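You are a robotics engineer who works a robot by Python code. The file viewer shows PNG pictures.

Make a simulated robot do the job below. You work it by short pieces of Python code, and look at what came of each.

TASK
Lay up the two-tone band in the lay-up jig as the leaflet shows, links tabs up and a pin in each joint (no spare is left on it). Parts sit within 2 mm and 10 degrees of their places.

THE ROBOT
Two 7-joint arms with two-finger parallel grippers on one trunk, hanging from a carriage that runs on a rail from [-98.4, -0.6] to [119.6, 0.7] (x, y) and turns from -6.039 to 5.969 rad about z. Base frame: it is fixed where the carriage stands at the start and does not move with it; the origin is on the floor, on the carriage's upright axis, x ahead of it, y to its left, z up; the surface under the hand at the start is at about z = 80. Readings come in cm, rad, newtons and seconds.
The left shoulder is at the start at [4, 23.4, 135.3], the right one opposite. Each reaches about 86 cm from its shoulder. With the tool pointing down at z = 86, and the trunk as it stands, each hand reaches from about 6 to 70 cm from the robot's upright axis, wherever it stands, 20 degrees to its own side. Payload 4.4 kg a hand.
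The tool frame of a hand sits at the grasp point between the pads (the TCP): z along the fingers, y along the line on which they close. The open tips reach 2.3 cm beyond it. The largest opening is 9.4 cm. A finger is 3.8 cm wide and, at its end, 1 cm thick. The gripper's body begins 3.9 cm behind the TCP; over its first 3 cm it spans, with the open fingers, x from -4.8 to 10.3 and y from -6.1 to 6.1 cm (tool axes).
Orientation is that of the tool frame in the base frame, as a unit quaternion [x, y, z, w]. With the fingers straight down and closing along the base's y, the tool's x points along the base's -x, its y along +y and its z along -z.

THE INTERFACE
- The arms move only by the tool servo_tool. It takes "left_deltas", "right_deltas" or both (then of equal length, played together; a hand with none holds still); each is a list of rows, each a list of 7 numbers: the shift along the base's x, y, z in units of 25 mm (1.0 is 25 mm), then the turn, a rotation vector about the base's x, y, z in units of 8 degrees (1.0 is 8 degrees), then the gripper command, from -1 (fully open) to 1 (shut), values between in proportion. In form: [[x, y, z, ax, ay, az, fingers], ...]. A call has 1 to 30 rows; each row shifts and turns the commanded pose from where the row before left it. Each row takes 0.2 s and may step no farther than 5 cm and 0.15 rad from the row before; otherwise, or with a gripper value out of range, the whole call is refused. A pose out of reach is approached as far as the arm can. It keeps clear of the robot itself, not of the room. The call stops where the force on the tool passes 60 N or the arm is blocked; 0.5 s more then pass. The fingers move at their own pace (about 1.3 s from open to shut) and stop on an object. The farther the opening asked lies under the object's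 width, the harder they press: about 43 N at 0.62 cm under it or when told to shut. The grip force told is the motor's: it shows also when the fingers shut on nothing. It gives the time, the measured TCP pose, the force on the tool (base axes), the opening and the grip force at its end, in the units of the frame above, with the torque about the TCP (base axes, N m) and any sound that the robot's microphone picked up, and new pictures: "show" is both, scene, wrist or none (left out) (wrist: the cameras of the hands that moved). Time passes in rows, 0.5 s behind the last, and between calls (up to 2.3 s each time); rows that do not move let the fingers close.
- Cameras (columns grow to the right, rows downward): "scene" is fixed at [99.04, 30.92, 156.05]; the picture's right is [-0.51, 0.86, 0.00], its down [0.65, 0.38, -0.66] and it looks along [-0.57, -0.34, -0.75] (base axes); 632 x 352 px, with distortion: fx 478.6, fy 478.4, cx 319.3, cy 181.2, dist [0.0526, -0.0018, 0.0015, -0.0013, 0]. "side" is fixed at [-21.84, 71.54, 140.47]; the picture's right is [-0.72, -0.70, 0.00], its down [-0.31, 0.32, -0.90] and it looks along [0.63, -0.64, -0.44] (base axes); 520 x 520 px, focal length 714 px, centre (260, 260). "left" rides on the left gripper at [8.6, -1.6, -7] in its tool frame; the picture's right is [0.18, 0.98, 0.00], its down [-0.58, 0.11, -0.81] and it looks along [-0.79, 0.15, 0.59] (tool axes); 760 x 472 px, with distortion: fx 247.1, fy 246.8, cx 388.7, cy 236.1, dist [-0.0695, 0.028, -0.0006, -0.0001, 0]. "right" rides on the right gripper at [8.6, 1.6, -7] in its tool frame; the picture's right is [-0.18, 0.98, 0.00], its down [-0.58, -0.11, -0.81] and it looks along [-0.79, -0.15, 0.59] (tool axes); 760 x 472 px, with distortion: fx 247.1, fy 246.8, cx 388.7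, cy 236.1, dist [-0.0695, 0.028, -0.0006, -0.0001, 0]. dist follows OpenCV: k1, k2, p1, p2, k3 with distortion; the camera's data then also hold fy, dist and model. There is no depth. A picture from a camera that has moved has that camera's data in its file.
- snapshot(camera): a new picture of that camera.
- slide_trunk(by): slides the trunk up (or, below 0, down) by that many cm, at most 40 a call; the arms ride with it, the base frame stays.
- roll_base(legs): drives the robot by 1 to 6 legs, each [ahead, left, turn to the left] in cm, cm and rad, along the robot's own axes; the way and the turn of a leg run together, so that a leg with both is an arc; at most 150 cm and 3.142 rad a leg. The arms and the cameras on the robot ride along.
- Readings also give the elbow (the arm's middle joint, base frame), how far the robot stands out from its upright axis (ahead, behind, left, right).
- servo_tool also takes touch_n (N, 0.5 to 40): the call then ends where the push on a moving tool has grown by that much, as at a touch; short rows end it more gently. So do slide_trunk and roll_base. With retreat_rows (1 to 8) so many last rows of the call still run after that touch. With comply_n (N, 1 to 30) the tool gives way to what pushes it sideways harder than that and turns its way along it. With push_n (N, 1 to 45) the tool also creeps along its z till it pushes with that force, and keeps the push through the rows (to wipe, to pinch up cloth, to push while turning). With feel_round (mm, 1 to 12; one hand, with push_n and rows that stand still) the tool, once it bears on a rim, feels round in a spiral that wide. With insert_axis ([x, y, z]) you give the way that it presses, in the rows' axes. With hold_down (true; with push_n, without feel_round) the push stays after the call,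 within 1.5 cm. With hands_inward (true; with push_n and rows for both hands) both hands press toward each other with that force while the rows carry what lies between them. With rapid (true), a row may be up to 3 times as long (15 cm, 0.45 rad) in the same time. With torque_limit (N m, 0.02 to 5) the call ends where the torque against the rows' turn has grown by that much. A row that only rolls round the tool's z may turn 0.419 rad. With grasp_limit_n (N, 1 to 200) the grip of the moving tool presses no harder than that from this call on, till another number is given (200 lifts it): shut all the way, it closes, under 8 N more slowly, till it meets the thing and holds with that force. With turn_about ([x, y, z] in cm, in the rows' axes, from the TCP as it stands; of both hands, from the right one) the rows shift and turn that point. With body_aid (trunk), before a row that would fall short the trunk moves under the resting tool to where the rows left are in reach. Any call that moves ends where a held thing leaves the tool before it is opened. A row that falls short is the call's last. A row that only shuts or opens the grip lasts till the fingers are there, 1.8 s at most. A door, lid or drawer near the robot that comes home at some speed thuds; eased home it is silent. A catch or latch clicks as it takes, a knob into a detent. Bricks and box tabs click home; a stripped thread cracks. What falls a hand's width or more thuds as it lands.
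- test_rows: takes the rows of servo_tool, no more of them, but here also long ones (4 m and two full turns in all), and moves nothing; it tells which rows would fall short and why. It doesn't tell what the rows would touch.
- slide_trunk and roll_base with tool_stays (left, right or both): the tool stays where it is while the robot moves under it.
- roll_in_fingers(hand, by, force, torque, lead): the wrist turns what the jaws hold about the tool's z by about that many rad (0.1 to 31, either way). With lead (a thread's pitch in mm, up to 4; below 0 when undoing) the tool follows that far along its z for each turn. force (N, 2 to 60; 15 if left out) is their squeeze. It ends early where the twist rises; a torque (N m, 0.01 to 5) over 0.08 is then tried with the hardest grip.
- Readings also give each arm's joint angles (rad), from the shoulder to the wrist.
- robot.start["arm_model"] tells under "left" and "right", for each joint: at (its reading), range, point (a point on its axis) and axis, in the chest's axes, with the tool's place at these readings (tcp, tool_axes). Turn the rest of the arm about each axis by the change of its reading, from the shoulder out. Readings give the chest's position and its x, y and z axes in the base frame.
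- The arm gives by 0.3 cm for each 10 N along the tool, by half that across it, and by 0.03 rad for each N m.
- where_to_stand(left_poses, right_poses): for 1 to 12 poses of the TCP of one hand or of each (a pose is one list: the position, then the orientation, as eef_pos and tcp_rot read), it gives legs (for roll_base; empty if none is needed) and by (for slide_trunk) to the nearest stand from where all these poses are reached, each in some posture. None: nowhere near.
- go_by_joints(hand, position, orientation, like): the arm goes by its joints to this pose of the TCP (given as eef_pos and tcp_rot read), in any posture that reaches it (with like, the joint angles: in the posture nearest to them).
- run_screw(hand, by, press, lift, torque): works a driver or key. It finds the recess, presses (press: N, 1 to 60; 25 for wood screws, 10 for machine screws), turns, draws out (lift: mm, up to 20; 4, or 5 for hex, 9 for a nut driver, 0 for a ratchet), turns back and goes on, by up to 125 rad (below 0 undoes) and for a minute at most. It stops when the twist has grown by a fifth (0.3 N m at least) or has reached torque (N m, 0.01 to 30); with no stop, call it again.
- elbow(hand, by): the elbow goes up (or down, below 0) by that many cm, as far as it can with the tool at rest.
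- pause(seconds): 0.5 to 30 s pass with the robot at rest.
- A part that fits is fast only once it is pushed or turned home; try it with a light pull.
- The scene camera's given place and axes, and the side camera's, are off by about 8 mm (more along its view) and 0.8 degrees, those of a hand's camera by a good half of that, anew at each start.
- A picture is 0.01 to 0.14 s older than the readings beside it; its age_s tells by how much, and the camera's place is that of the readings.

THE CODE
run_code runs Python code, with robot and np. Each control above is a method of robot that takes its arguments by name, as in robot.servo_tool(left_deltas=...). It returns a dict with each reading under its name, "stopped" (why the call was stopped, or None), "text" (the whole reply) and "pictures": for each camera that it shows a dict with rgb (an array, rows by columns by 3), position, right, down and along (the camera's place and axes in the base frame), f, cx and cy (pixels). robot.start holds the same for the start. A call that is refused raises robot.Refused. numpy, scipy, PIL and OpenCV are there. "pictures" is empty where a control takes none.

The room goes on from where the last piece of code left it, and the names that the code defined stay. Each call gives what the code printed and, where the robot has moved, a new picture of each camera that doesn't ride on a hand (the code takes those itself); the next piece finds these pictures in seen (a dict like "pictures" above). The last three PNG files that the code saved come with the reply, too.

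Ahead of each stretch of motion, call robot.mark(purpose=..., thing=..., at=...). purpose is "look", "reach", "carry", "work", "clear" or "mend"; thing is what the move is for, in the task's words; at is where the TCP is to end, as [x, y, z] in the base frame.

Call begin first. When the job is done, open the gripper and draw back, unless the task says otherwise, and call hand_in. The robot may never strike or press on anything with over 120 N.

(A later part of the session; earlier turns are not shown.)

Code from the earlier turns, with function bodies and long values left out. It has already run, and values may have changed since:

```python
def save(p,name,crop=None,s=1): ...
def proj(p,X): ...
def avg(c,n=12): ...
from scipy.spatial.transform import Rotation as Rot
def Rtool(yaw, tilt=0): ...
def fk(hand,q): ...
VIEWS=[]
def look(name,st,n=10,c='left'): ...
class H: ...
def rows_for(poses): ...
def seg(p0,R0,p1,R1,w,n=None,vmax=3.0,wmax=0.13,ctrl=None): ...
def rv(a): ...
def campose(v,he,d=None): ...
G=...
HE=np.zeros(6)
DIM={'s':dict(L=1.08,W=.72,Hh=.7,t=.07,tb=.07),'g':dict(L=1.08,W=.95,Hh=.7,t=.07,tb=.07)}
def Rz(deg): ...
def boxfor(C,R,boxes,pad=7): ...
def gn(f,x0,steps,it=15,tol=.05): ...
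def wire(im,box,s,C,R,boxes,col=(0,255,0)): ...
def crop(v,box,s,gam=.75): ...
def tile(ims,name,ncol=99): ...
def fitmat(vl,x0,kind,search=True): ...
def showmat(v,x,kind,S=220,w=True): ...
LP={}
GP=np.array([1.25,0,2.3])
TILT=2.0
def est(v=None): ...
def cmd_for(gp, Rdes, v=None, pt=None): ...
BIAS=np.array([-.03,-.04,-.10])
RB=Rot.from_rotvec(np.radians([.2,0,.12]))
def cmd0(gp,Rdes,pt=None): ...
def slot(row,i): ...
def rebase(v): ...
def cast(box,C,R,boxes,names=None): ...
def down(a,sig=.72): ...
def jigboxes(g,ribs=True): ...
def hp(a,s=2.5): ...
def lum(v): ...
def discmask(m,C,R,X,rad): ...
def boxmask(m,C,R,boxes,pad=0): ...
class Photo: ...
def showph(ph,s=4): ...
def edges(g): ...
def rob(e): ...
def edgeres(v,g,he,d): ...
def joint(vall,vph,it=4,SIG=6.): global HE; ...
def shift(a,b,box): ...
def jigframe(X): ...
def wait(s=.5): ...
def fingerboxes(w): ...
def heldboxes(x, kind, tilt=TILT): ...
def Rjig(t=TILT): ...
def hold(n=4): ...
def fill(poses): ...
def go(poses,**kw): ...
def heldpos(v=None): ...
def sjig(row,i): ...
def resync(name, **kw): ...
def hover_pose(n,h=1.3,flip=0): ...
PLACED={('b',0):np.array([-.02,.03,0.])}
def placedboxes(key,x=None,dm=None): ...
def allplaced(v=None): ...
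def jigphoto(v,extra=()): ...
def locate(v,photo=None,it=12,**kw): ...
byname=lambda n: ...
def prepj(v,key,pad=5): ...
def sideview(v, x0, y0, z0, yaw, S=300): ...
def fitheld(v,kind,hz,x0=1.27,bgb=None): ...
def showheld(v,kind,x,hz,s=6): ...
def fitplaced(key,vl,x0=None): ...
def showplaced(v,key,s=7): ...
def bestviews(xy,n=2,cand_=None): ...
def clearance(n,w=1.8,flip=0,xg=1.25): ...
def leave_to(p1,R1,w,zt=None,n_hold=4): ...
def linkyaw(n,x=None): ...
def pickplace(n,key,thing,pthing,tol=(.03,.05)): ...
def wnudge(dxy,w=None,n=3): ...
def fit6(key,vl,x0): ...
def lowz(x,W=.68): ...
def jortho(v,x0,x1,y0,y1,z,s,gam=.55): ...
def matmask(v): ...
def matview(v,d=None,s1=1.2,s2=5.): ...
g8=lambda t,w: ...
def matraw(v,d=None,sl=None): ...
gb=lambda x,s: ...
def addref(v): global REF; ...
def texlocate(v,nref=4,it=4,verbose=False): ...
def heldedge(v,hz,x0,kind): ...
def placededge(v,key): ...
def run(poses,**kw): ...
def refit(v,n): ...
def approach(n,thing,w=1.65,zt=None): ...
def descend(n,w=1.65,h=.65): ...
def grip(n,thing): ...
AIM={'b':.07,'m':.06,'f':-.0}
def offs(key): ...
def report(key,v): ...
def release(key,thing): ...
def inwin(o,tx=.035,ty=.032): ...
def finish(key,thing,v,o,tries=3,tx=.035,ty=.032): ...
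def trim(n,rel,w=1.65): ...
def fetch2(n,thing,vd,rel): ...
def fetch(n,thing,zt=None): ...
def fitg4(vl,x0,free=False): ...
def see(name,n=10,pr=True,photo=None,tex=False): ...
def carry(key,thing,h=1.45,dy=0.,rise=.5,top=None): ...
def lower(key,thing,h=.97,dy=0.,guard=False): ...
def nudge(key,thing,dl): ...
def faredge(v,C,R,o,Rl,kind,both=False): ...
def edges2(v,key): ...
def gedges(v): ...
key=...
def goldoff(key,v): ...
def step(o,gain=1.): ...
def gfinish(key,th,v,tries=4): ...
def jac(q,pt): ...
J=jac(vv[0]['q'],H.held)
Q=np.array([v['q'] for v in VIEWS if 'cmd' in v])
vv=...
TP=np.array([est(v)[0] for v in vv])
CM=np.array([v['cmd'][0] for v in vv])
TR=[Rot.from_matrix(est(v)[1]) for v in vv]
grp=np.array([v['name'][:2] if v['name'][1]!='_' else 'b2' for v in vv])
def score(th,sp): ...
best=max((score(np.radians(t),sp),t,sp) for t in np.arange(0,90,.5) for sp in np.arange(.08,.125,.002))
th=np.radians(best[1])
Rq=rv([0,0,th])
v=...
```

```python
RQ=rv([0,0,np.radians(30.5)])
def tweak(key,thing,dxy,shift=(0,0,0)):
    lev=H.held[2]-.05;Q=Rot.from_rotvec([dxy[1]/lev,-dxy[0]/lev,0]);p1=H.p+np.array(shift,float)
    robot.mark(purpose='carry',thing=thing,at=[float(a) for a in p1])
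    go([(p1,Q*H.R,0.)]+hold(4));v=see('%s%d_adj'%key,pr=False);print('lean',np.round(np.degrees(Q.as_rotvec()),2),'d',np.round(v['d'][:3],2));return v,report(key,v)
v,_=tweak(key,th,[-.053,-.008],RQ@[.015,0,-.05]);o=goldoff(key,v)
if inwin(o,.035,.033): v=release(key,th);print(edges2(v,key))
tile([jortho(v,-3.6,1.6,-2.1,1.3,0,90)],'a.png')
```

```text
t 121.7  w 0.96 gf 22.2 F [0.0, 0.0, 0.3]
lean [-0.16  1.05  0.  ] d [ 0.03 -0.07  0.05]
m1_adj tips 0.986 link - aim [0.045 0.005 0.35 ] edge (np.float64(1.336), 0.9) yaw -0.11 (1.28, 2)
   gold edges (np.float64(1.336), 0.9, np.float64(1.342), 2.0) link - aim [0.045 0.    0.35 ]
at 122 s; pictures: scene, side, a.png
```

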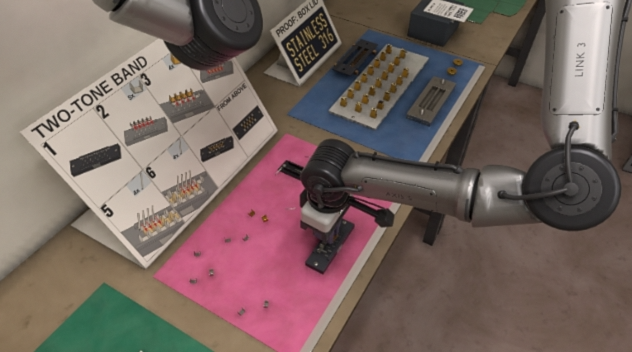

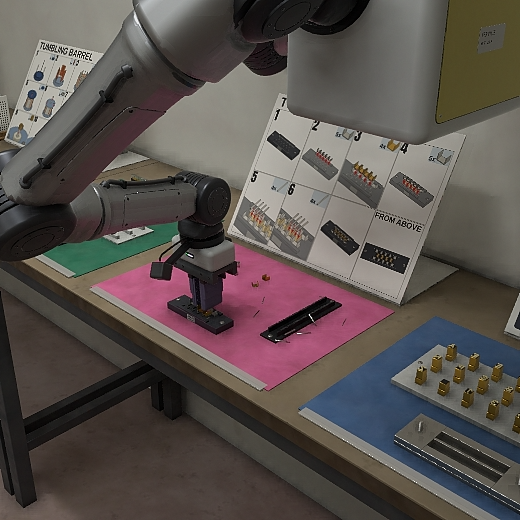

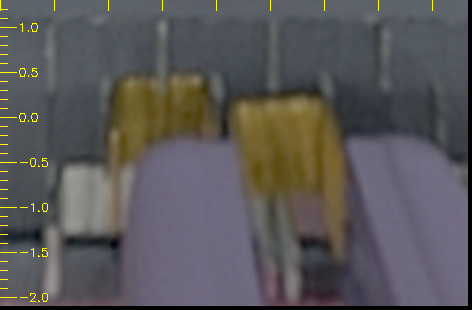

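```python
vv=[v for v in VIEWS if v['name'] in('m1_low','m1_adj')];p0,R0_=est(vv[-2])
for v in vv:
    p,Rt=est(v);print('cmd',np.round((v['cmd'][0]-vv[-2]['cmd'][0])@RQ*10,2),'true',np.round((p-p0)@RQ*10,2),'rot',np.round(np.degrees(Rot.from_matrix(Rt@R0_.T).as_rotvec()),2),'read',v['tcp'],v['quat'],v['q'],v['chest'],v['ph'])
wait(.5);v=see('m1_adj',pr=False);p,Rt=est(v);print('true',np.round((p-p0)@RQ*10,2),'rot',np.round(np.degrees(Rot.from_matrix(Rt@R0_.T).as_rotvec()),2),v['q'],v['ph']);o=goldoff(key,v)
q=dict(v);texlocate(q,it=6);print('texture only',np.round((est(q)[0]-p0)@RQ*10,2))
```

```text
cmd [-0.09  0.2   0.  ] true [-0.08  0.04 -0.9 ] rot [ 0.04  0.01 -0.02] read [55.04  5.7  84.55] [ 0.706  0.707 -0.016  0.014] [ 0.759  0.457 -1.641  1.81   0.752 -1.325 -0.099] [ 21.88   0.22 135.26] (1.34, 2)
cmd [-0.53  0.41  0.  ] true [-1.06  0.03 -0.94] rot [ 0.02  0.02 -0.02] read [54.92  5.45 84.65] [ 0.706  0.707 -0.016  0.014] [ 0.757  0.456 -1.642  1.81   0.75  -1.326 -0.098] [ 21.88   0.22 135.26] (1.22, 2)
cmd [-0.01  0.59  0.  ] true [-0.03  1.05 -0.91] rot [ 0.01 -0.01 -0.01] read [54.93  5.75 84.67] [ 0.706  0.707 -0.016  0.014] [ 0.759  0.459 -1.642  1.812  0.75  -1.325 -0.099] [ 21.88   0.22 135.26] (1.27, 3)
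cmd [-0.52 -0.23  0.  ] true [-1.05  0.01 -0.98] rot [-0.07 -0.01 -0.01] read [54.87  5.5  84.65] [ 0.706  0.707 -0.016  0.014] [ 0.757  0.456 -1.642  1.81   0.75  -1.326 -0.098] [ 21.88   0.22 135.26] (1.24, 4)
cmd [0. 0. 0.] true [0. 0. 0.] rot [0. 0. 0.] read [55.01  5.58 84.8 ] [ 0.706  0.707 -0.016  0.014] [ 0.759  0.457 -1.641  1.812  0.752 -1.326 -0.098] [ 21.88   0.22 135.26] (1.25, 3)
cmd [ 0.15 -0.   -0.5 ] true [ 0.39 -0.23 -0.97] rot [-0.1   1.12 -0.01] read [55.01  5.55 84.62] [ 0.706  0.708 -0.023  0.007] [ 0.761  0.456 -1.635  1.801  0.777 -1.323 -0.113] [ 21.88   0.22 135.26] (1.28, 2)
true [ 0.35 -0.22 -0.95] rot [-0.11  1.11 -0.02] [ 0.761  0.456 -1.635  1.801  0.777 -1.323 -0.113] (1.26, 4)
   gold edges (np.float64(1.323), 0.9, np.float64(1.343), 2.1) link - aim [ 0.041 -0.007  0.352]
texture only [ 0.29 -0.25 -0.99]
at 122 s; pictures: scene, side
```

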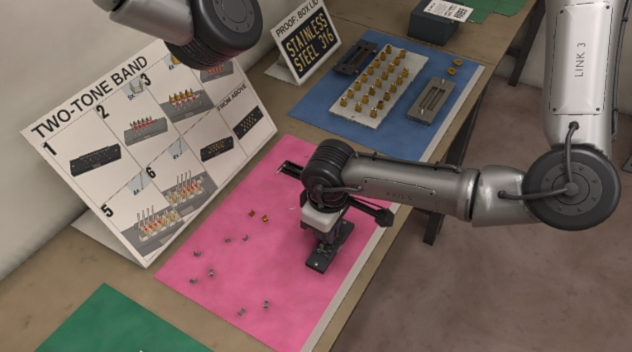

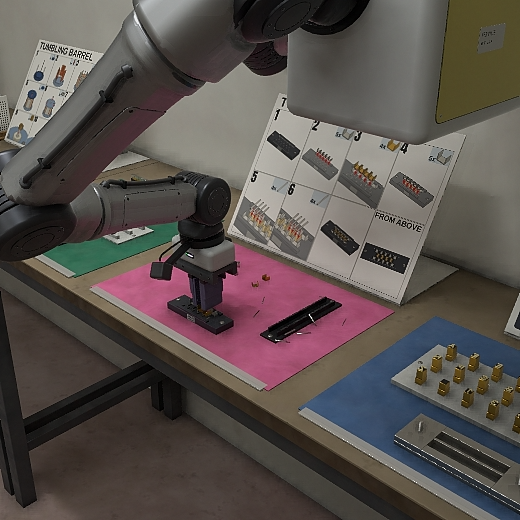

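```python
v=release(key,th);print(edges2(v,key))
tile([jortho(v,-3.6,1.6,-2.1,1.3,0,90)],'a.png')
```

```text
t 122.8  w 1.65 gf 0.1 F [0.2, -0.4, 0.4]
hand at opening [ 0.042 -0.007  0.352] placed ('m', 1) (array([-0.07 ,  0.076,  0.796]), np.float64(1.87)) edge (0.007, 1.2)
((-0.433, 1.2), (0.543, 2.1))
at 123 s; pictures: scene, side, a.png
```

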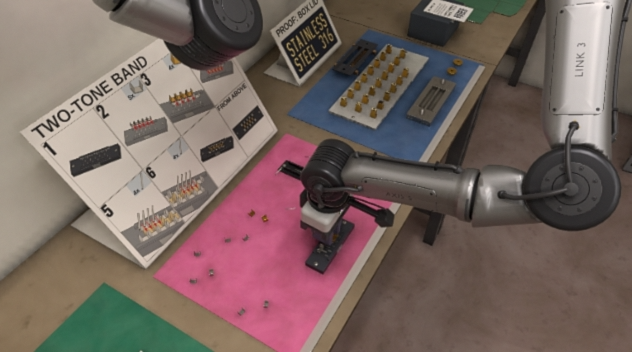

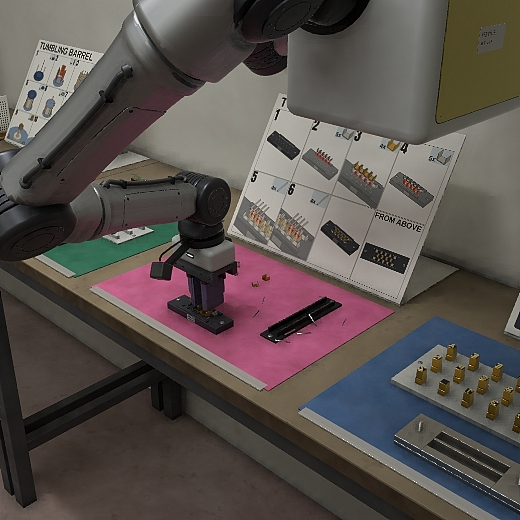

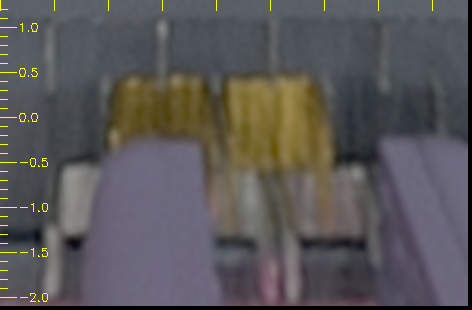

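```python
PLACED[('m',1)]=np.array([-.03,.04,.5]);DJ=np.array([-.02,-.06,.04]);TIP=np.array([0,0,2.3])
def plan_steps(o,dz,wx=.045,wy=.03,yb=0.):
    # whole grid steps + a slight lean about the tips that take offset o to zero
    best=None
    for a in range(-4,5):
        for b in range(-4,5):
            r=o[:2]+(RQ@[a*.1,b*.1,0])[:2];r2=np.sign(r)*np.maximum(np.abs(r)-[.03,.016],0);c=(r2[0]/wx)**2+(r2[1]/wy)**2+.15*((r[0]/wx)**2+(r[1]/wy)**2)
            if best is None or c<best[0]: best=(c,a,b,r)
    _,a,b,r=best;lev=max(H.held[2]-2.3,.3);cx=-np.clip(r[0],-.03,.03);cy=-np.clip(r[1],-.016,.016)
    if abs(r[0])<.015: cx=0
    if abs(r[1])<.012: cy=0
    Q=Rot.from_rotvec([cy/lev,-.45*cx/lev,-.55*cx/H.held[0]])
    return RQ@[a*.1,b*.1,round(dz*10)/10],Q,r+[cx,cy]
def stepped(o,dz,recentre=.7):
    sh,Q,r=plan_steps(o,dz);c=RQ@np.clip(RQ.T@(H.v['d'][:3]-DJ),-.045,.045)*recentre
    R1=Q*H.R;p1=H.p+H.R.apply(TIP)+sh+c-R1.apply(TIP);print('plan',np.round(sh,2),'lean',np.round(np.degrees(Q.as_rotvec()),1),'expect',np.round(r,3));return p1,R1
def lower(key,thing,h=.985,guard=False):
    o=offs(key);p1,R1=stepped(o,h-H.hz-o[2])
    robot.mark(purpose='carry',thing=thing,at=[float(a) for a in p1])
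    r=go(seg(H.p,H.R,p1,R1,0.,n=5,ctrl=[np.r_[p1[:2],H.p[2]-.05],np.r_[p1[:2],p1[2]+.1]])+hold(4),**(dict(touch_n=3) if guard else {}))
    if r['stopped']: wait(.6);H.p=np.array([p1[0],p1[1],H.st['left_eef_pos'][2]+.05])
    v=see('%s%d_low'%key,pr=False);print('d',np.round(v['d'][:3],2))
    if r['stopped']: H.p=H.p+[0,0,v['d'][2]-DJ[2]];v['cmd']=(H.p.copy(),H.R)
    return v,report(key,v)
def gcheck(key,th,v):
    o=goldoff(key,v)
    if inwin(o,.042,.034): v=release(key,th);print(edges2(v,key))
    else: print('NOT RELEASED')
    return [jortho(v,-3.6,3.6,-2.1,1.3,0,80)]
def goldround(n,key,t1,th):
    ok,ims=fetch(n,t1);ims=ims[:2]
    if ok:
        H.held[1]=-.012;v,o=carry(key,th,h=1.75,dy=.06);goldoff(key,v)
        v,o=lower(key,th,guard=True);ims+=gcheck(key,th,v)
    tile(ims,'a.png')
key=('m',2);th='gold link 3, middle row';goldround('g3',key,'third gold link',th)
```

```text
t 126.9  w 1.65 gf 0.1 F [-0.4, 0.4, 0.1]
g3_hover d [-0.128, -0.07, 0.006] [-0.2, 0.11, 0.09] GP [57.139, -10.351, 81.542] None
link [ 57.22 -10.3  -10.5 ] 2.58 in tool [1.367 0.08  3.698]
 t 128.2  w 1.65 gf 0.1 F [-0.4, 0.2, 0.5]
g3_down d [-0.007, -0.058, -0.004] [-0.14, -0.05, -0.11] GP [57.291, -10.318, 80.786] None
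link [ 57.24 -10.31  -8.9 ] 2.03 in tool [ 1.272 -0.056  2.945]
 t 130.3  w 1.05 gf 0.1 F [-0.3, 0.0, 1.6]
g3_shut d [-0.023, -0.061, -0.001] [-0.11, -0.01, -0.09] GP [57.272, -10.32, 80.789] None
hz 0.648 held fit [ 1.302 -0.017] edge (np.float64(1.283), 1.8)
 t 134.9  w 0.94 gf 19.3 F [0.4, 0.7, -0.4]
d [-0.04  0.05 -0.  ]
m2_hover tips 1.708 link - aim [-0.016  0.173  1.06 ] edge (np.float64(1.286), 1.2) yaw -0.34 (1.3, 4)
   gold edges (np.float64(1.286), 1.2, np.float64(1.309), 2.0) link - aim [-0.016  0.188  1.059]
plan [ 0.02 -0.22 -0.7 ] lean [ 1.4 -0.  -0. ] expect [-0.001 -0.019]
 t 136.3 stopped in row 4 (left hand): the force on the tool changed by as much as was asked; the commanded pose now lies on the row's line, as far along as the tool got w 0.94 gf 19.5 F [-0.7, -0.6, 0.4]
d [-0.04  0.06 -0.03]
m2_low tips 1.443 link - aim [ 0.014 -0.     0.794] edge (np.float64(1.273), 1.1) yaw -0.34 (1.26, 2)
   gold edges (np.float64(1.273), 1.1, np.float64(1.298), 2.0) link - aim [ 0.013 -0.012  0.794]
 t 137.7  w 1.68 gf 0.0 F [-0.6, 0.1, 0.5]
hand at opening [ 0.004 -0.013  0.799] placed ('m', 2) (array([0.047, 0.094, 0.293]), np.float64(2.98)) edge (0.144, 0.0)
((-0.296, 0.0), (0.636, 0.7))
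at 138 s; pictures: scene, side, a.png
```

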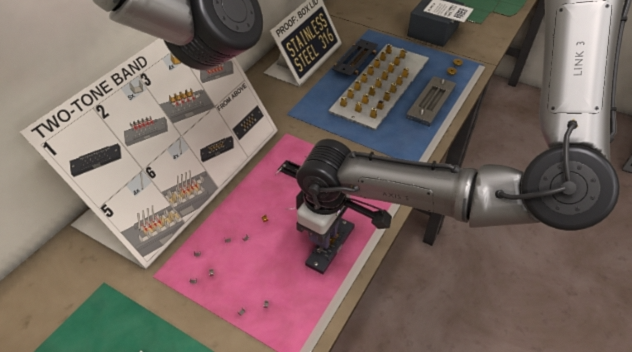

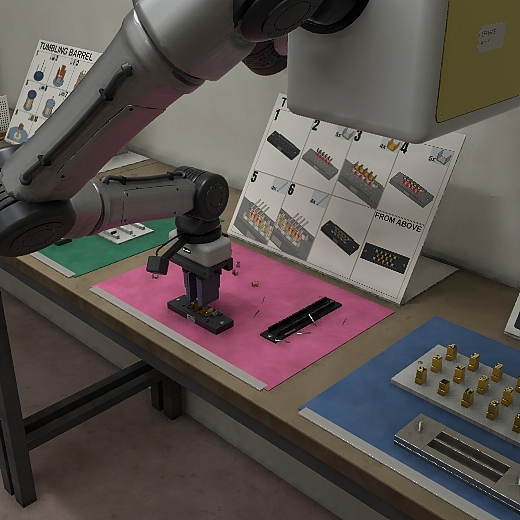

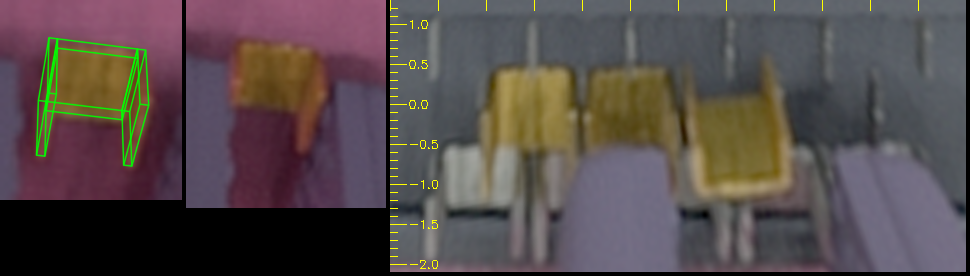

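```python
v=H.v;DIM['g']['W']=.92
def lowz6(rx,ry,dm):
    Rl=rv(np.radians([rx,ry,0]));P_=np.array([[a*dm['L']/2,b*dm['W']/2,c*dm['Hh']] for a in(-1,1) for b in(-1,1) for c in(0,1)]);return -(P_@Rl.T)[:,2].min()
PLACED[key]=np.array([0,-.25,0,.44,-73,0]);f=fit6(key,[v],None);res=[]
for a,y in((-90,-.2),(-73,-.25),(-55,-.2)):
    g=lambda x:f(np.array([x[0],x[1],x[2],lowz6(x[3],x[4],DIM['g']),x[3],x[4]]))
    x,e=gn(g,[0,y,0,a+.5,0.1],[.01,.01,1,1.5,1.5],20);print(np.round(x,3),round(e,3));res.append((e,x))
x=min(res,key=lambda a:a[0])[1];x6=np.array([x[0],x[1],x[2],lowz6(x[3],x[4],DIM['g']),x[3],x[4]])
x7,e=gn(f,x6,[.01,.01,1,.01,1.5,1.5],20);print('free z',np.round(x7,3),e);PLACED[key]=x6
def corners(key):
    x=PLACED[key];Rl=Rz(x[2])@rv(np.radians([x[4],x[5],0]));dm=DIM['g']
    return np.round(np.array([[a*.52,b*dm['W']/2,c*dm['Hh']] for a in(-1,1) for b in(-1,1) for c in(0,1)])@Rl.T+[x[0],x[1],x[3]],2)
print(corners(key).tolist())
tile(showplaced(v,key,9),'a.png')
sv=avg('side',4);u=proj(sv,slot('m',2))[0];print(u)
save(sv,'b.png',(165,285,240,340),12)
```

```text
[  0.04   -0.18    6.293 -69.252   1.681] 1.762
[  0.034  -0.176   5.44  -68.741   1.557] 1.763
[  0.023  -0.193   2.081 -69.921   0.293] 1.74
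free z [  0.036  -0.182   3.98    0.44  -69.245   0.073] 1.7201531443288325
[[-0.49, -0.37, 0.87], [-0.52, 0.44, 1.16], [-0.5, -0.05, 0.0], [-0.53, 0.75, 0.3], [0.55, -0.33, 0.86], [0.52, 0.47, 1.16], [0.54, -0.02, 0.0], [0.51, 0.79, 0.3]]
[195.58654868 311.92265092]
at 138 s; pictures: a.png, b.png
```

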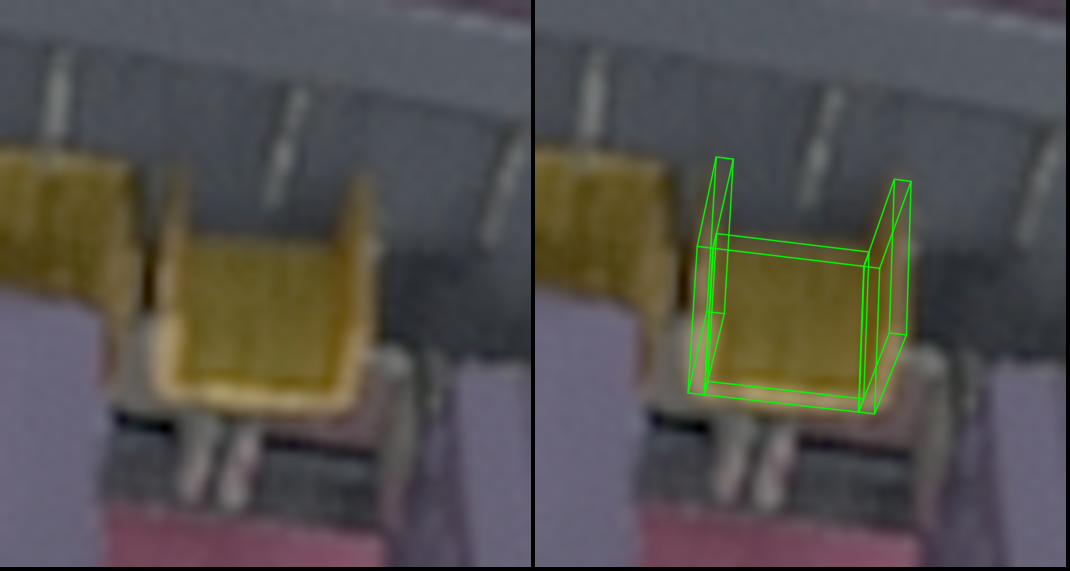

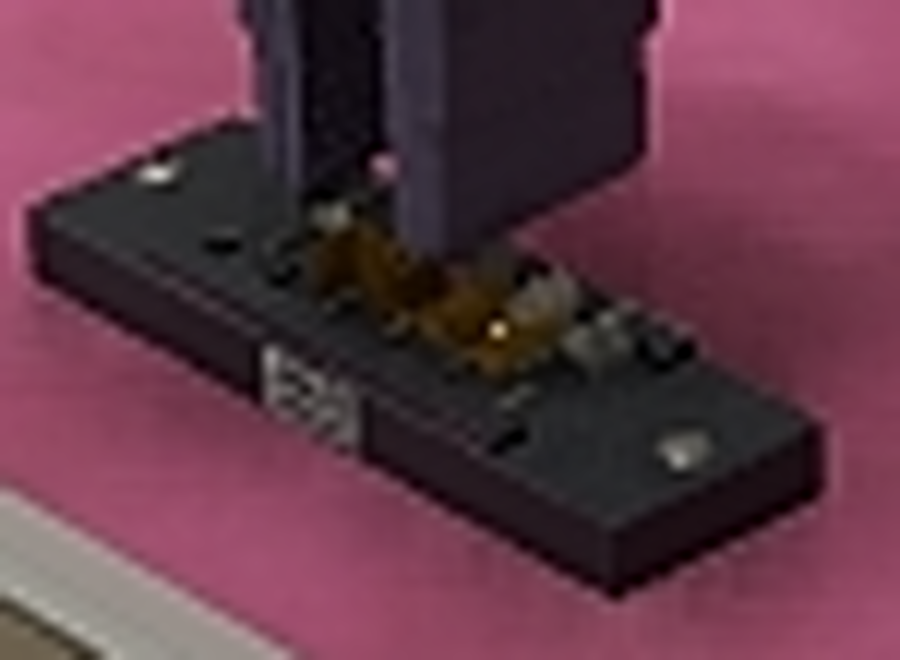

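```python
CP=np.array([1.79,0,2.3])
def J2W(x): return rv([0,0,G['jpsi']])@np.array(x,float)+[G['jx'],G['jy'],G['jz']]
def about(pt,P1,R1,w,n=None,ctrl=None,wmax=.11,vmax=2.):
    # rows that move tool point pt from where it is commanded now to P1, turning about it
    ps=seg(H.p+H.R.apply(pt),H.R,P1,R1,w,n=n,ctrl=ctrl,wmax=wmax,vmax=vmax)
    return [(p-R.apply(pt),R,w_) for p,R,w_ in ps]
def cmdpt(pt,target,Rdes,v=None):
    p1,R1=cmd_for(target,Rdes,v,pt);return p1+R1.apply(pt),R1
P1,R1=cmdpt(CP,J2W([.62,.7,1.45]),Rjig(30));ps=about(CP,P1,R1,1.65)
print(len(ps),robot.test_rows(left_deltas=rows_for(ps))['text'])
robot.mark(purpose='mend',thing='gold link 3, tipped on its side',at=[float(a) for a in ps[-1][0]])
go(ps+hold(4));v=see('m2_tilt',photo=True);p,Rt=est();print('corner',np.round(jigframe(p+Rt@CP),3))
f=fit6(key,[v,byname('m2_open')],None);x7,e=gn(f,PLACED[key],[.01,.01,1,.01,1.5,1.5],20);print(np.round(x7,3),e);PLACED[key]=x7;print(corners(key).tolist())
tile(showplaced(v,key,7),'a.png')
```

```text
7 every row is in reach
 t 140.0  w 1.68 gf 0.1 F [0.3, 1.0, 0.0]
m2_tilt d [-0.063, -0.061, 0.001] [-0.43, 0.24, -0.3] GP [56.255, 6.798, 82.985] (2.06, 4)
corner [0.588 0.586 1.408]
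[  0.017  -0.23    1.998   0.409 -72.665   0.638] 2.9278710860267902
[[-0.5, -0.38, 0.85], [-0.52, 0.44, 1.11], [-0.51, -0.11, -0.03], [-0.53, 0.71, 0.23], [0.54, -0.35, 0.84], [0.52, 0.47, 1.1], [0.53, -0.08, -0.03], [0.51, 0.74, 0.22]]
at 140 s; pictures: scene, side, a.png
```

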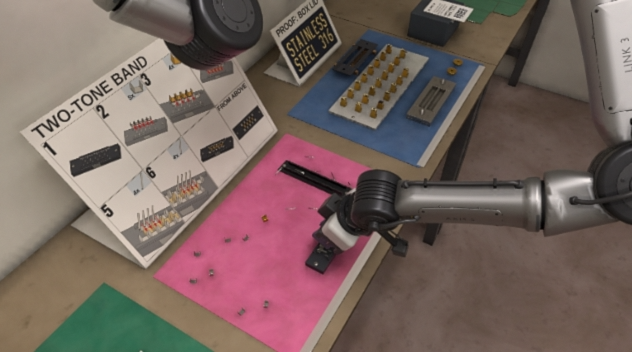

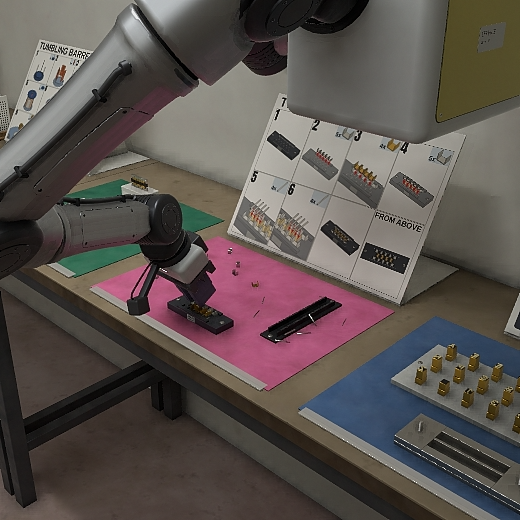

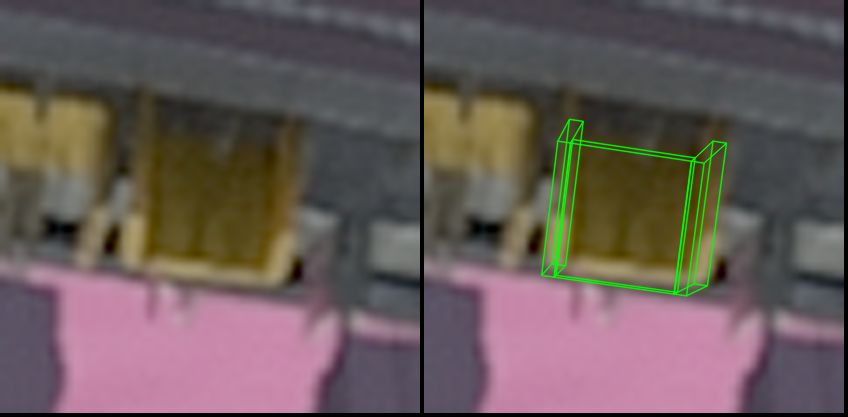

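```python
PLACED[key]=np.array([0,-.1,0,.46,-89,0]);f=fit6(key,[v],None);res=[]
for a,y in((-89,-.1),(-89,-.3),(-80,-.1)):
    g=lambda x:f(np.array([x[0],x[1],x[2],lowz6(x[3],x[4],DIM['g']),x[3],x[4]]))
    x,e=gn(g,[0,y,0,a+.5,0.1],[.01,.015,1,1.5,1.5],20);print(np.round(x,3),round(e,3));res.append((e,x))
x=min(res,key=lambda a:a[0])[1];PLACED[key]=np.array([x[0],x[1],x[2],lowz6(x[3],x[4],DIM['g']),x[3],x[4]]);print(corners(key).tolist())
C,R=campose(v,HE,v['d']);print(np.round(jigframe(C),2))
box=boxfor(C,R,placedboxes(key),16);B=[b for k in PLACED for b in placedboxes(k) if k in[('m',1),('b',2),('b',3)]]
tile(showplaced(v,key,7)[1:]+[wire(crop(v,box,7,.6),box,7,C,R,B)],'a.png')
```

```text
[ -0.015   0.082   3.865 -86.259   2.967] 2.86
[ -0.014   0.06    1.769 -85.384   1.276] 2.883
[ -0.007   0.082   2.336 -81.924   0.831] 2.925
[[-0.52, 0.03, 0.95], [-0.55, 0.89, 1.01], [-0.55, 0.09, 0.04], [-0.58, 0.95, 0.09], [0.52, 0.07, 0.92], [0.49, 0.93, 0.97], [0.49, 0.13, 0.0], [0.46, 0.99, 0.06]]
[-1.03 11.17  5.74]
at 140 s; pictures: a.png
```

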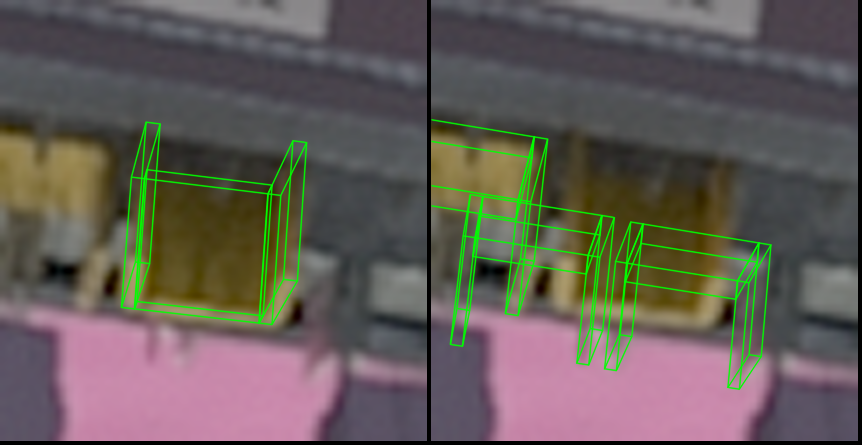

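```python
P1,R1=cmdpt(CP,J2W([.59,1.02,.63]),Rjig(30));P0=H.p+H.R.apply(CP)
ps=about(CP,P1,R1,1.65,n=5,ctrl=[np.r_[P1[:2],P0[2]]])
robot.mark(purpose='mend',thing='gold link 3, tipped on its side',at=[float(a) for a in ps[-1][0]])
r=go(ps+hold(3),touch_n=3);v=see('m2_grip',photo=True);p,Rt=est();c=jigframe(p+Rt@CP);print('corner',np.round(c,3),'over neighbour',c[2]+(c[1]-.5)*.577)
ims=showplaced(v,key,6)[:1]
if not r['stopped'] and c[2]+(c[1]-.5)*.577>.89:
    go([(None,None,0.)]+hold(2),grasp_limit_n=4);v=look('m2_shut',H.st);ims.append(crop(v,(350,125,440,205),6,.6))
tile(ims,'a.png')
```

```text
t 141.8  w 1.68 gf 0.2 F [-0.9, -0.3, -1.4]
m2_grip d [-0.129, -0.06, -0.032] [-0.35, -0.06, -0.34] GP [56.201, 7.238, 82.177] (2.24, 3)
corner [0.539 1.026 0.598] over neighbour 0.9011383822053847
 t 143.6  w 0.95 gf 17.6 F [0.0, -0.3, 0.2]
at 144 s; pictures: scene, side, a.png
```

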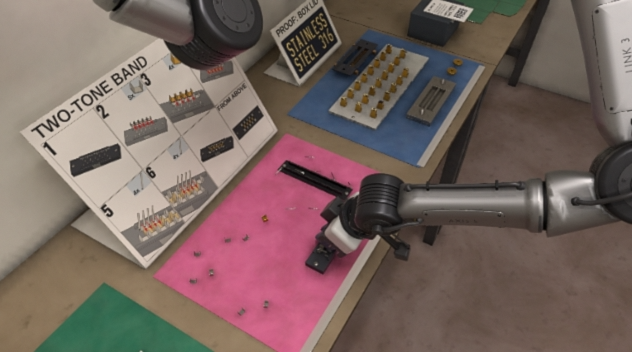

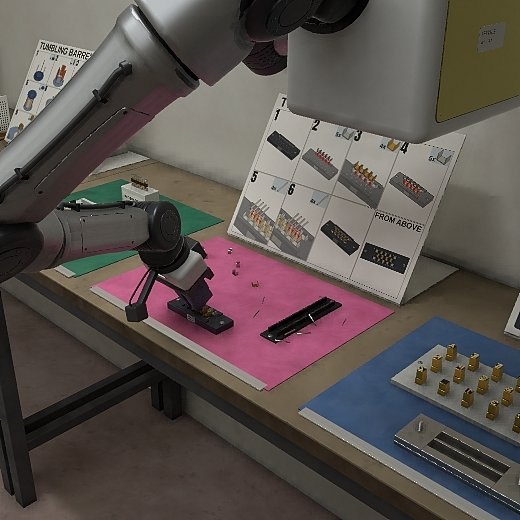

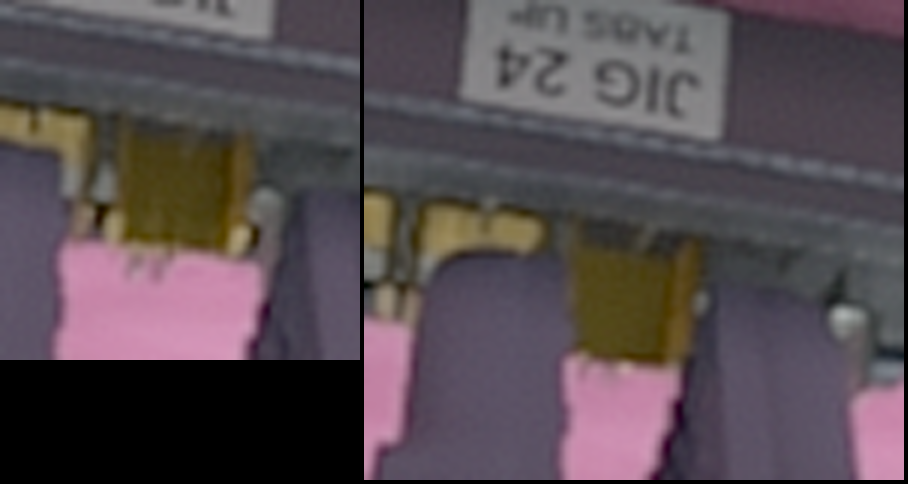

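```python
vg=byname('m2_grip');p,Rt=est(vg);EP=Rt.T@(J2W([.55,.08,0])-p);EP[1]=0;print('edge in tool',np.round(EP,2))
del PLACED[key]
for t in(-12,-15,-18):
    R=Rjig(t);print(t,'far corner over edge',np.round(R.apply([-1.9,0,2.3])-R.apply(EP),2))
R1=RB.inv()*Rjig(-15);P0=H.p+H.R.apply(EP);P1=np.array([57,1.6,G['zm']+.3])-BIAS
up=[(H.p+[0,0,z],H.R,0.) for z in(.15,.7,1.5)]
ps=seg(P0+[0,0,1.5],H.R,P1,R1,0.,ctrl=[P0+[0,0,3.5],P1+[0,0,5.5]],wmax=.1,vmax=1.6);ps=up+[(p-R.apply(EP),R,w) for p,R,w in ps]
print([(np.round(jigframe(p+R.apply([-1.9,0,2.3]))[1:],1).tolist(),np.round(jigframe(p+R.apply(EP))[1:],1).tolist()) for p,R,w in ps])
print(robot.test_rows(left_deltas=rows_for(ps))['text'])
```

```text
edge in tool [1.27 0.   3.29]
-12 far corner over edge [ 0.02 -3.31  0.31]
-15 far corner over edge [ 0.02 -3.32  0.14]
-18 far corner over edge [ 0.02 -3.32 -0.04]
[([-2.1, 2.7], [0.2, 0.3]), ([-2.1, 3.3], [0.2, 0.8]), ([-2.1, 4.1], [0.2, 1.6]), ([-2.1, 4.1], [0.2, 1.7]), ([-2.3, 4.4], [0.1, 2.1]), ([-2.7, 4.6], [-0.2, 2.5]), ([-3.4, 4.8], [-0.7, 2.9]), ([-4.3, 4.9], [-1.5, 3.2]), ([-5.4, 4.6], [-2.4, 3.2]), ([-6.5, 4.0], [-3.4, 2.9]), ([-7.4, 3.1], [-4.2, 2.3]), ([-8.0, 1.9], [-4.7, 1.3]), ([-8.3, 0.7], [-5.0, 0.3]), ([-8.4, -0.3], [-5.0, -0.5]), ([-8.4, -0.6], [-5.0, -0.8])]
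every row is in reach
at 144 s; pictures: scene, side
```

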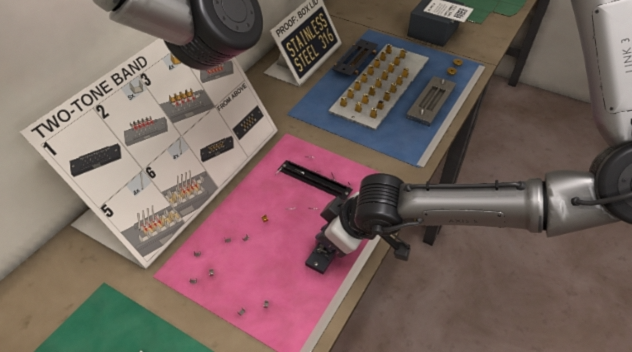

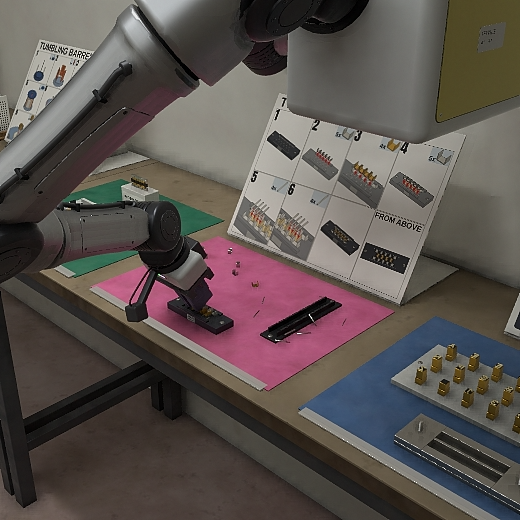

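```python
P1=np.array([57,1.6,G['zm']+.2])-BIAS
ps=seg(P0+[0,0,1.5],H.R,P1,R1,0.,ctrl=[P0+[0,0,3.2],P1+[0,0,5.]],wmax=.1,vmax=1.6);ps=up+[(p-R.apply(EP),R,w) for p,R,w in ps]
robot.mark(purpose='mend',thing='gold link 3, to be righted on the mat',at=[float(a) for a in ps[-1][0]])
go(ps+hold(2));v=see('g3_over',tex=True);p,Rt=est();print('edge over mat',(p+Rt@EP)[2]-G['zm']);ims=[crop(v,(350,125,440,205),4,.6)]
if .9<H.st['left_width']<1.1 and (p+Rt@EP)[2]-G['zm']<.35:
    go([(None,None,1.65)]+hold(4));v=see('g3_down0',tex=True)
    x,e=fitmat([v],[57,1.15,0],'g',False);print(x,e);LP['g3']=x;ims+=[crop(v,(350,125,440,205),4,.6),showmat(v,x,'g',260)]
tile(ims,'a.png')
```

```text
t 147.1  w 0.95 gf 17.5 F [-0.1, -1.1, -0.2]
g3_over d [-0.116, -0.187, 0.041] [-0.52, 0.02, 0.13] GP [56.876, 1.131, 81.324] None
edge over mat 0.2297503453659715
 t 148.7  w 1.66 gf 0.0 F [0.4, 0.0, 0.6]
g3_down0 d [-0.083, -0.166, 0.04] [-0.52, -0.02, 0.12] GP [56.911, 1.152, 81.322] None
[56.88653957  0.88737117 -1.84455106] 1.4732752815959869
at 149 s; pictures: scene, side, a.png
```

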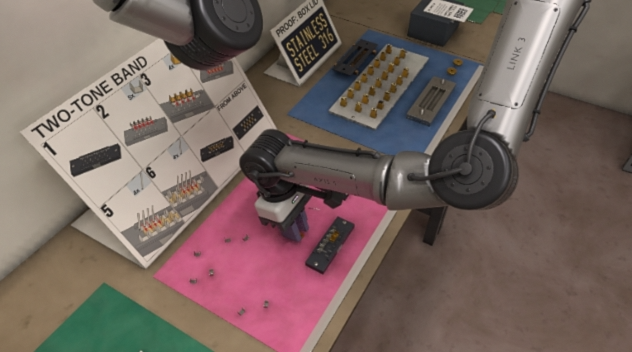

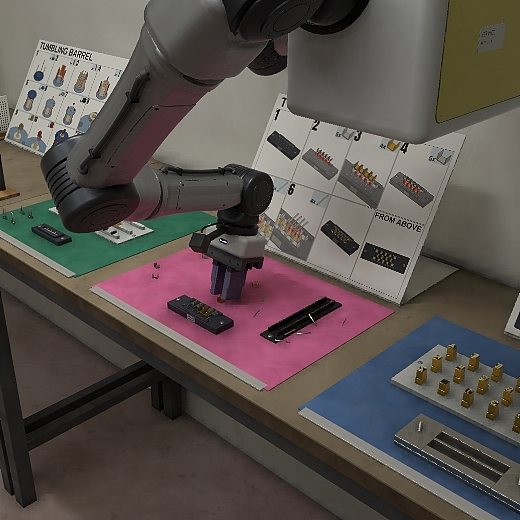

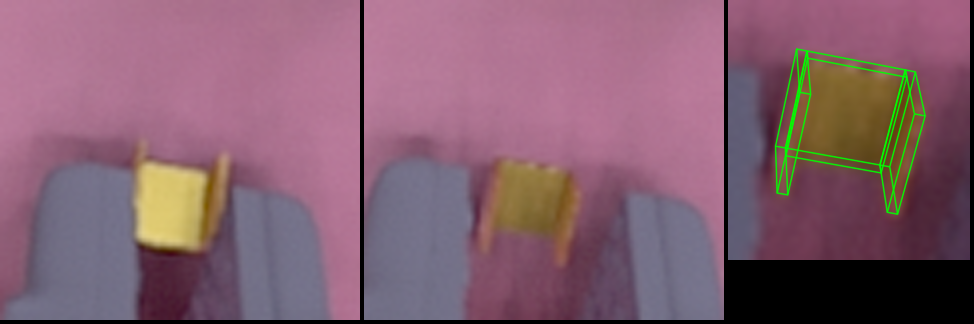

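```python
DIM['g']['W']=.88
def grip(n,thing):
    kind=n[0];p,Rt=est();pre=Rt.T@(np.r_[LP[n][:2],G['zm']]-p)
    robot.mark(purpose='reach',thing=thing,at=[float(a) for a in H.p])
    r=go([(None,None,0.)],grasp_limit_n=5)
    if r['left_grasp_force']<3: wait(.6)
    v=see(n+'_shut',tex=True);p,Rt=est(v);H.hz=(p+Rt@GP)[2]-G['zm'];H.kind=kind
    x,e=fitheld(v,kind,H.hz,pre[0]);he=heldedge(v,H.hz,x[0],kind);H.held=np.array([he[0],-.012,2.3+H.hz]);H.vs=v
    print('hz',round(H.hz,3),'held fit',np.round(x,3),'edge',he);return v,x
def lower(key,thing,h=.985,fw=.11):
    o=offs(key);p1,R1=stepped(o,h-H.hz-o[2]);p0=H.p.copy();R0_=H.R
    robot.mark(purpose='carry',thing=thing,at=[float(a) for a in p1])
    mid=p1+[0,fw,.33];Rm=lambda s:Rot.from_rotvec((R1*R0_.inv()).as_rotvec()*s)*R0_
    ps=[(np.r_[p0[:2]+(mid-p0)[:2]*a,p0[2]+(mid-p0)[2]*b],Rm(a),0.) for a,b in((.6,.2),(1,.6),(1,1))]+[(p1+[0,fw*a,.33*b],R1,0.) for a,b in((.7,.6),(.35,.3),(.1,.08),(0,0))]
    r=go(ps+hold(4),touch_n=4)
    if r['stopped']: wait(.6);H.p=np.array([p1[0],p1[1],H.st['left_eef_pos'][2]+.05])
    v=see('%s%d_low'%key,pr=False);print('d',np.round(v['d'][:3],2))
    if r['stopped']: H.p=H.p+v['d'][:3]-DJ;v['cmd']=(H.p.copy(),H.R)
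    return v,report(key,v)
def release(key,thing):
    assert offs(key)[2]<.5,'too high to let go'
    robot.mark(purpose='clear',thing=thing,at=[float(a) for a in H.p])
    go([(None,None,1.65)]+hold(2));PLACED[key]=np.array([0,AIM[key[0]],0.])
    v=see('%s%d_open'%key,pr=False);print('hand at opening',np.round(offs(key),3),'placed',key,fitplaced(key,[v]),'edge',placededge(v,key));return v
def gcheck(key,th,v):
    o=goldoff(key,v)
    if inwin(o,.04,.028) and o[2]<.45: v=release(key,th);print(edges2(v,key))
    else: print('NOT RELEASED')
    return [jortho(v,-3.6,3.6,-2.1,1.3,0,80)]
AIM['m']=.048
x=LP['g3'];P1,R1=cmdpt(GP,[x[0],x[1],G['zm']+.66],Rtool(90+x[2],TILT));P1=P1+.4*(H.v['d'][:3]-DJ)
robot.mark(purpose='mend',thing='gold link 3, gripped anew',at=[float(a) for a in P1-R1.apply(GP)])
go(about(GP,P1,R1,1.65,n=6,ctrl=[np.r_[P1[:2],P1[2]+.6]])+hold(3));v=see('g3_down',tex=True);rel=refit(v,'g3')
ok,ims=fetch2('g3','third gold link',v,rel);ims=ims[:2]
if ok:
    key=('m',2);v,o=carry(key,th,h=1.75,dy=.11);goldoff(key,v);v,o=lower(key,th);ims+=gcheck(key,th,v)
tile(ims,'a.png')
```

```text
t 150.6  w 1.66 gf 0.1 F [-0.1, 1.1, 0.2]
g3_down d [-0.012, -0.052, 0.075] [-0.58, 0.02, 0.17] GP [56.933, 0.957, 80.834] None
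link [56.89  0.9  -1.21] 2.06 in tool [ 1.212 -0.045  2.996]
 t 153.2  w 0.99 gf 6.1 F [0.2, 0.5, 0.0]
g3_shut d [-0.025, -0.059, 0.073] [-0.54, 0.01, -0.13] GP [56.926, 0.951, 80.834] None
hz 0.693 held fit [ 1.161 -0.002] edge (np.float64(1.155), 1.8)
 t 155.7  w 1.0 gf 6.3 F [0.0, 0.4, 0.3]
d [-0.08 -0.08 -0.  ]
m2_hover tips 1.699 link - aim [-0.054  0.07   1.011] edge (np.float64(1.184), 1.4) yaw -0.27 (1.26, 3)
   gold edges (np.float64(1.184), 1.4, np.float64(1.189), 2.0) link - aim [-0.054  0.101  1.009]
plan [ 0.05 -0.09 -0.7 ] lean [-1.3 -0.  -0. ] expect [-0.003  0.   ]
 t 158.1  w 1.0 gf 5.8 F [0.0, 0.6, 0.1]
d [-0.06 -0.07  0.03]
m2_low tips 0.974 link - aim [-0.016 -0.009  0.287] edge (np.float64(1.172), 0.9) yaw -0.29 (1.33, 3)
   gold edges (np.float64(1.172), 0.9, np.float64(1.18), 1.7) link - aim [-0.016 -0.02   0.288]
 t 159.3  w 1.59 gf 0.1 F [-0.7, 0.2, 0.0]
hand at opening [-0.013 -0.016  0.288] placed ('m', 2) (array([-0.035,  0.116,  0.106]), np.float64(1.85)) edge (0.026, 1.2)
((-0.414, 1.2), (0.572, 2.0))
at 159 s; pictures: scene, side, a.png
```

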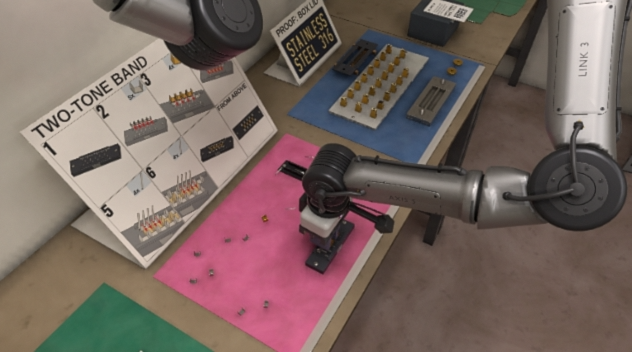

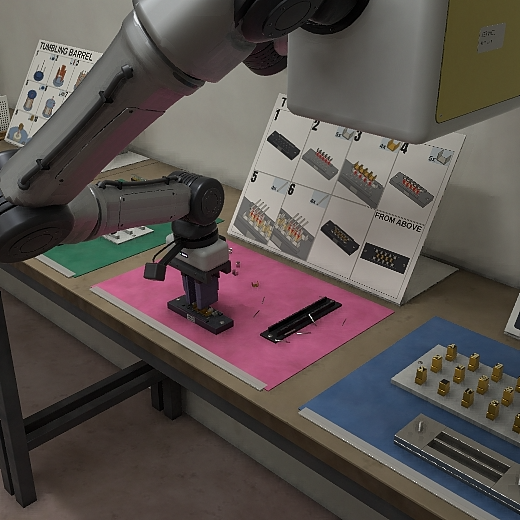

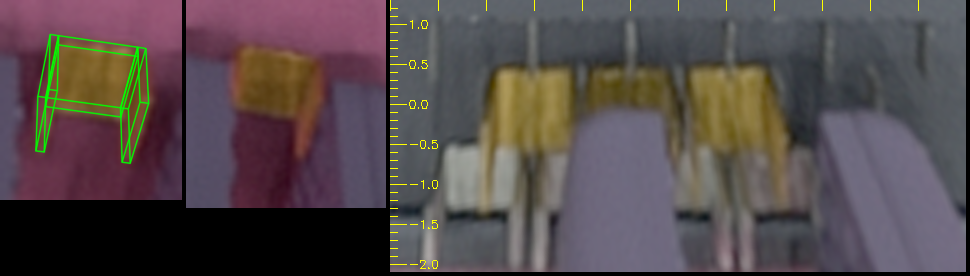

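```python
PLACED[('m',2)]=np.array([-.02,.06,0.]);DJ=np.array([-.05,-.065,.03])
def goldround(n,key,t1,th):
    ok,ims=fetch(n,t1);ims=ims[:2]
    if ok:
        v,o=carry(key,th,h=1.75,dy=.11);goldoff(key,v);H.held[0]-=.008
        v,o=lower(key,th);ims+=gcheck(key,th,v)
    tile(ims,'a.png')
key=('m',3);th='gold link 4, middle row';goldround('g2',key,'fourth gold link',th)
```

```text
t 162.8  w 1.59 gf 0.1 F [-0.5, -0.1, 0.5]
g2_hover d [-0.066, -0.131, -0.013] [-0.54, -0.13, 0.11] GP [56.943, -7.336, 81.519] None
link [56.94 -7.3  57.38] 1.92 in tool [1.329 0.035 3.676]
 t 164.1  w 1.59 gf 0.0 F [0.1, -0.2, -0.3]
g2_down d [-0.09, -0.129, -0.042] [-0.72, -0.6, 0.06] GP [56.901, -7.373, 80.745] None
link [56.95 -7.33 55.98] 1.66 in tool [1.254 0.062 2.905]
 t 165.7  w 1.02 gf 8.4 F [0.2, 0.1, 1.2]
g2_shut d [-0.065, -0.108, -0.029] [-0.5, -0.5, 0.09] GP [56.922, -7.343, 80.762] None
hz 0.622 held fit [ 1.206 -0.005] edge (np.float64(1.212), 1.4)
 t 169.6  w 1.02 gf 8.2 F [-0.6, -0.6, -0.2]
d [-0.11 -0.01  0.03]
m3_hover tips 1.732 link - aim [-0.067  0.121  1.113] edge (np.float64(1.25), 1.1) yaw -0.11 (1.31, 5)
   gold edges (np.float64(1.25), 1.1, np.float64(1.26), 1.8) link - aim [-0.067  0.164  1.111]
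plan [ 0.1  -0.17 -0.7 ] lean [1.5 1.2 0.8] expect [0.004 0.   ]
 t 172.0  w 1.02 gf 8.2 F [0.2, 0.7, 0.2]
d [-0.1  -0.04 -0.02]
m3_low tips 1.018 link - aim [-0.006  0.001  0.397] edge (np.float64(1.243), 0.8) yaw 0.78 (1.29, 4)
   gold edges (np.float64(1.243), 0.8, np.float64(1.257), 1.8) link - aim [-0.006  0.004  0.397]
 t 173.2  w 1.59 gf 0.2 F [0.4, 0.5, 0.3]
hand at opening [-0.006  0.01   0.399] placed ('m', 3) (array([-0.027,  0.096,  3.084]), np.float64(2.13)) edge (0.016, 1.1)
((-0.424, 1.1), (0.543, 2.0))
at 173 s; pictures: scene, side, a.png
```

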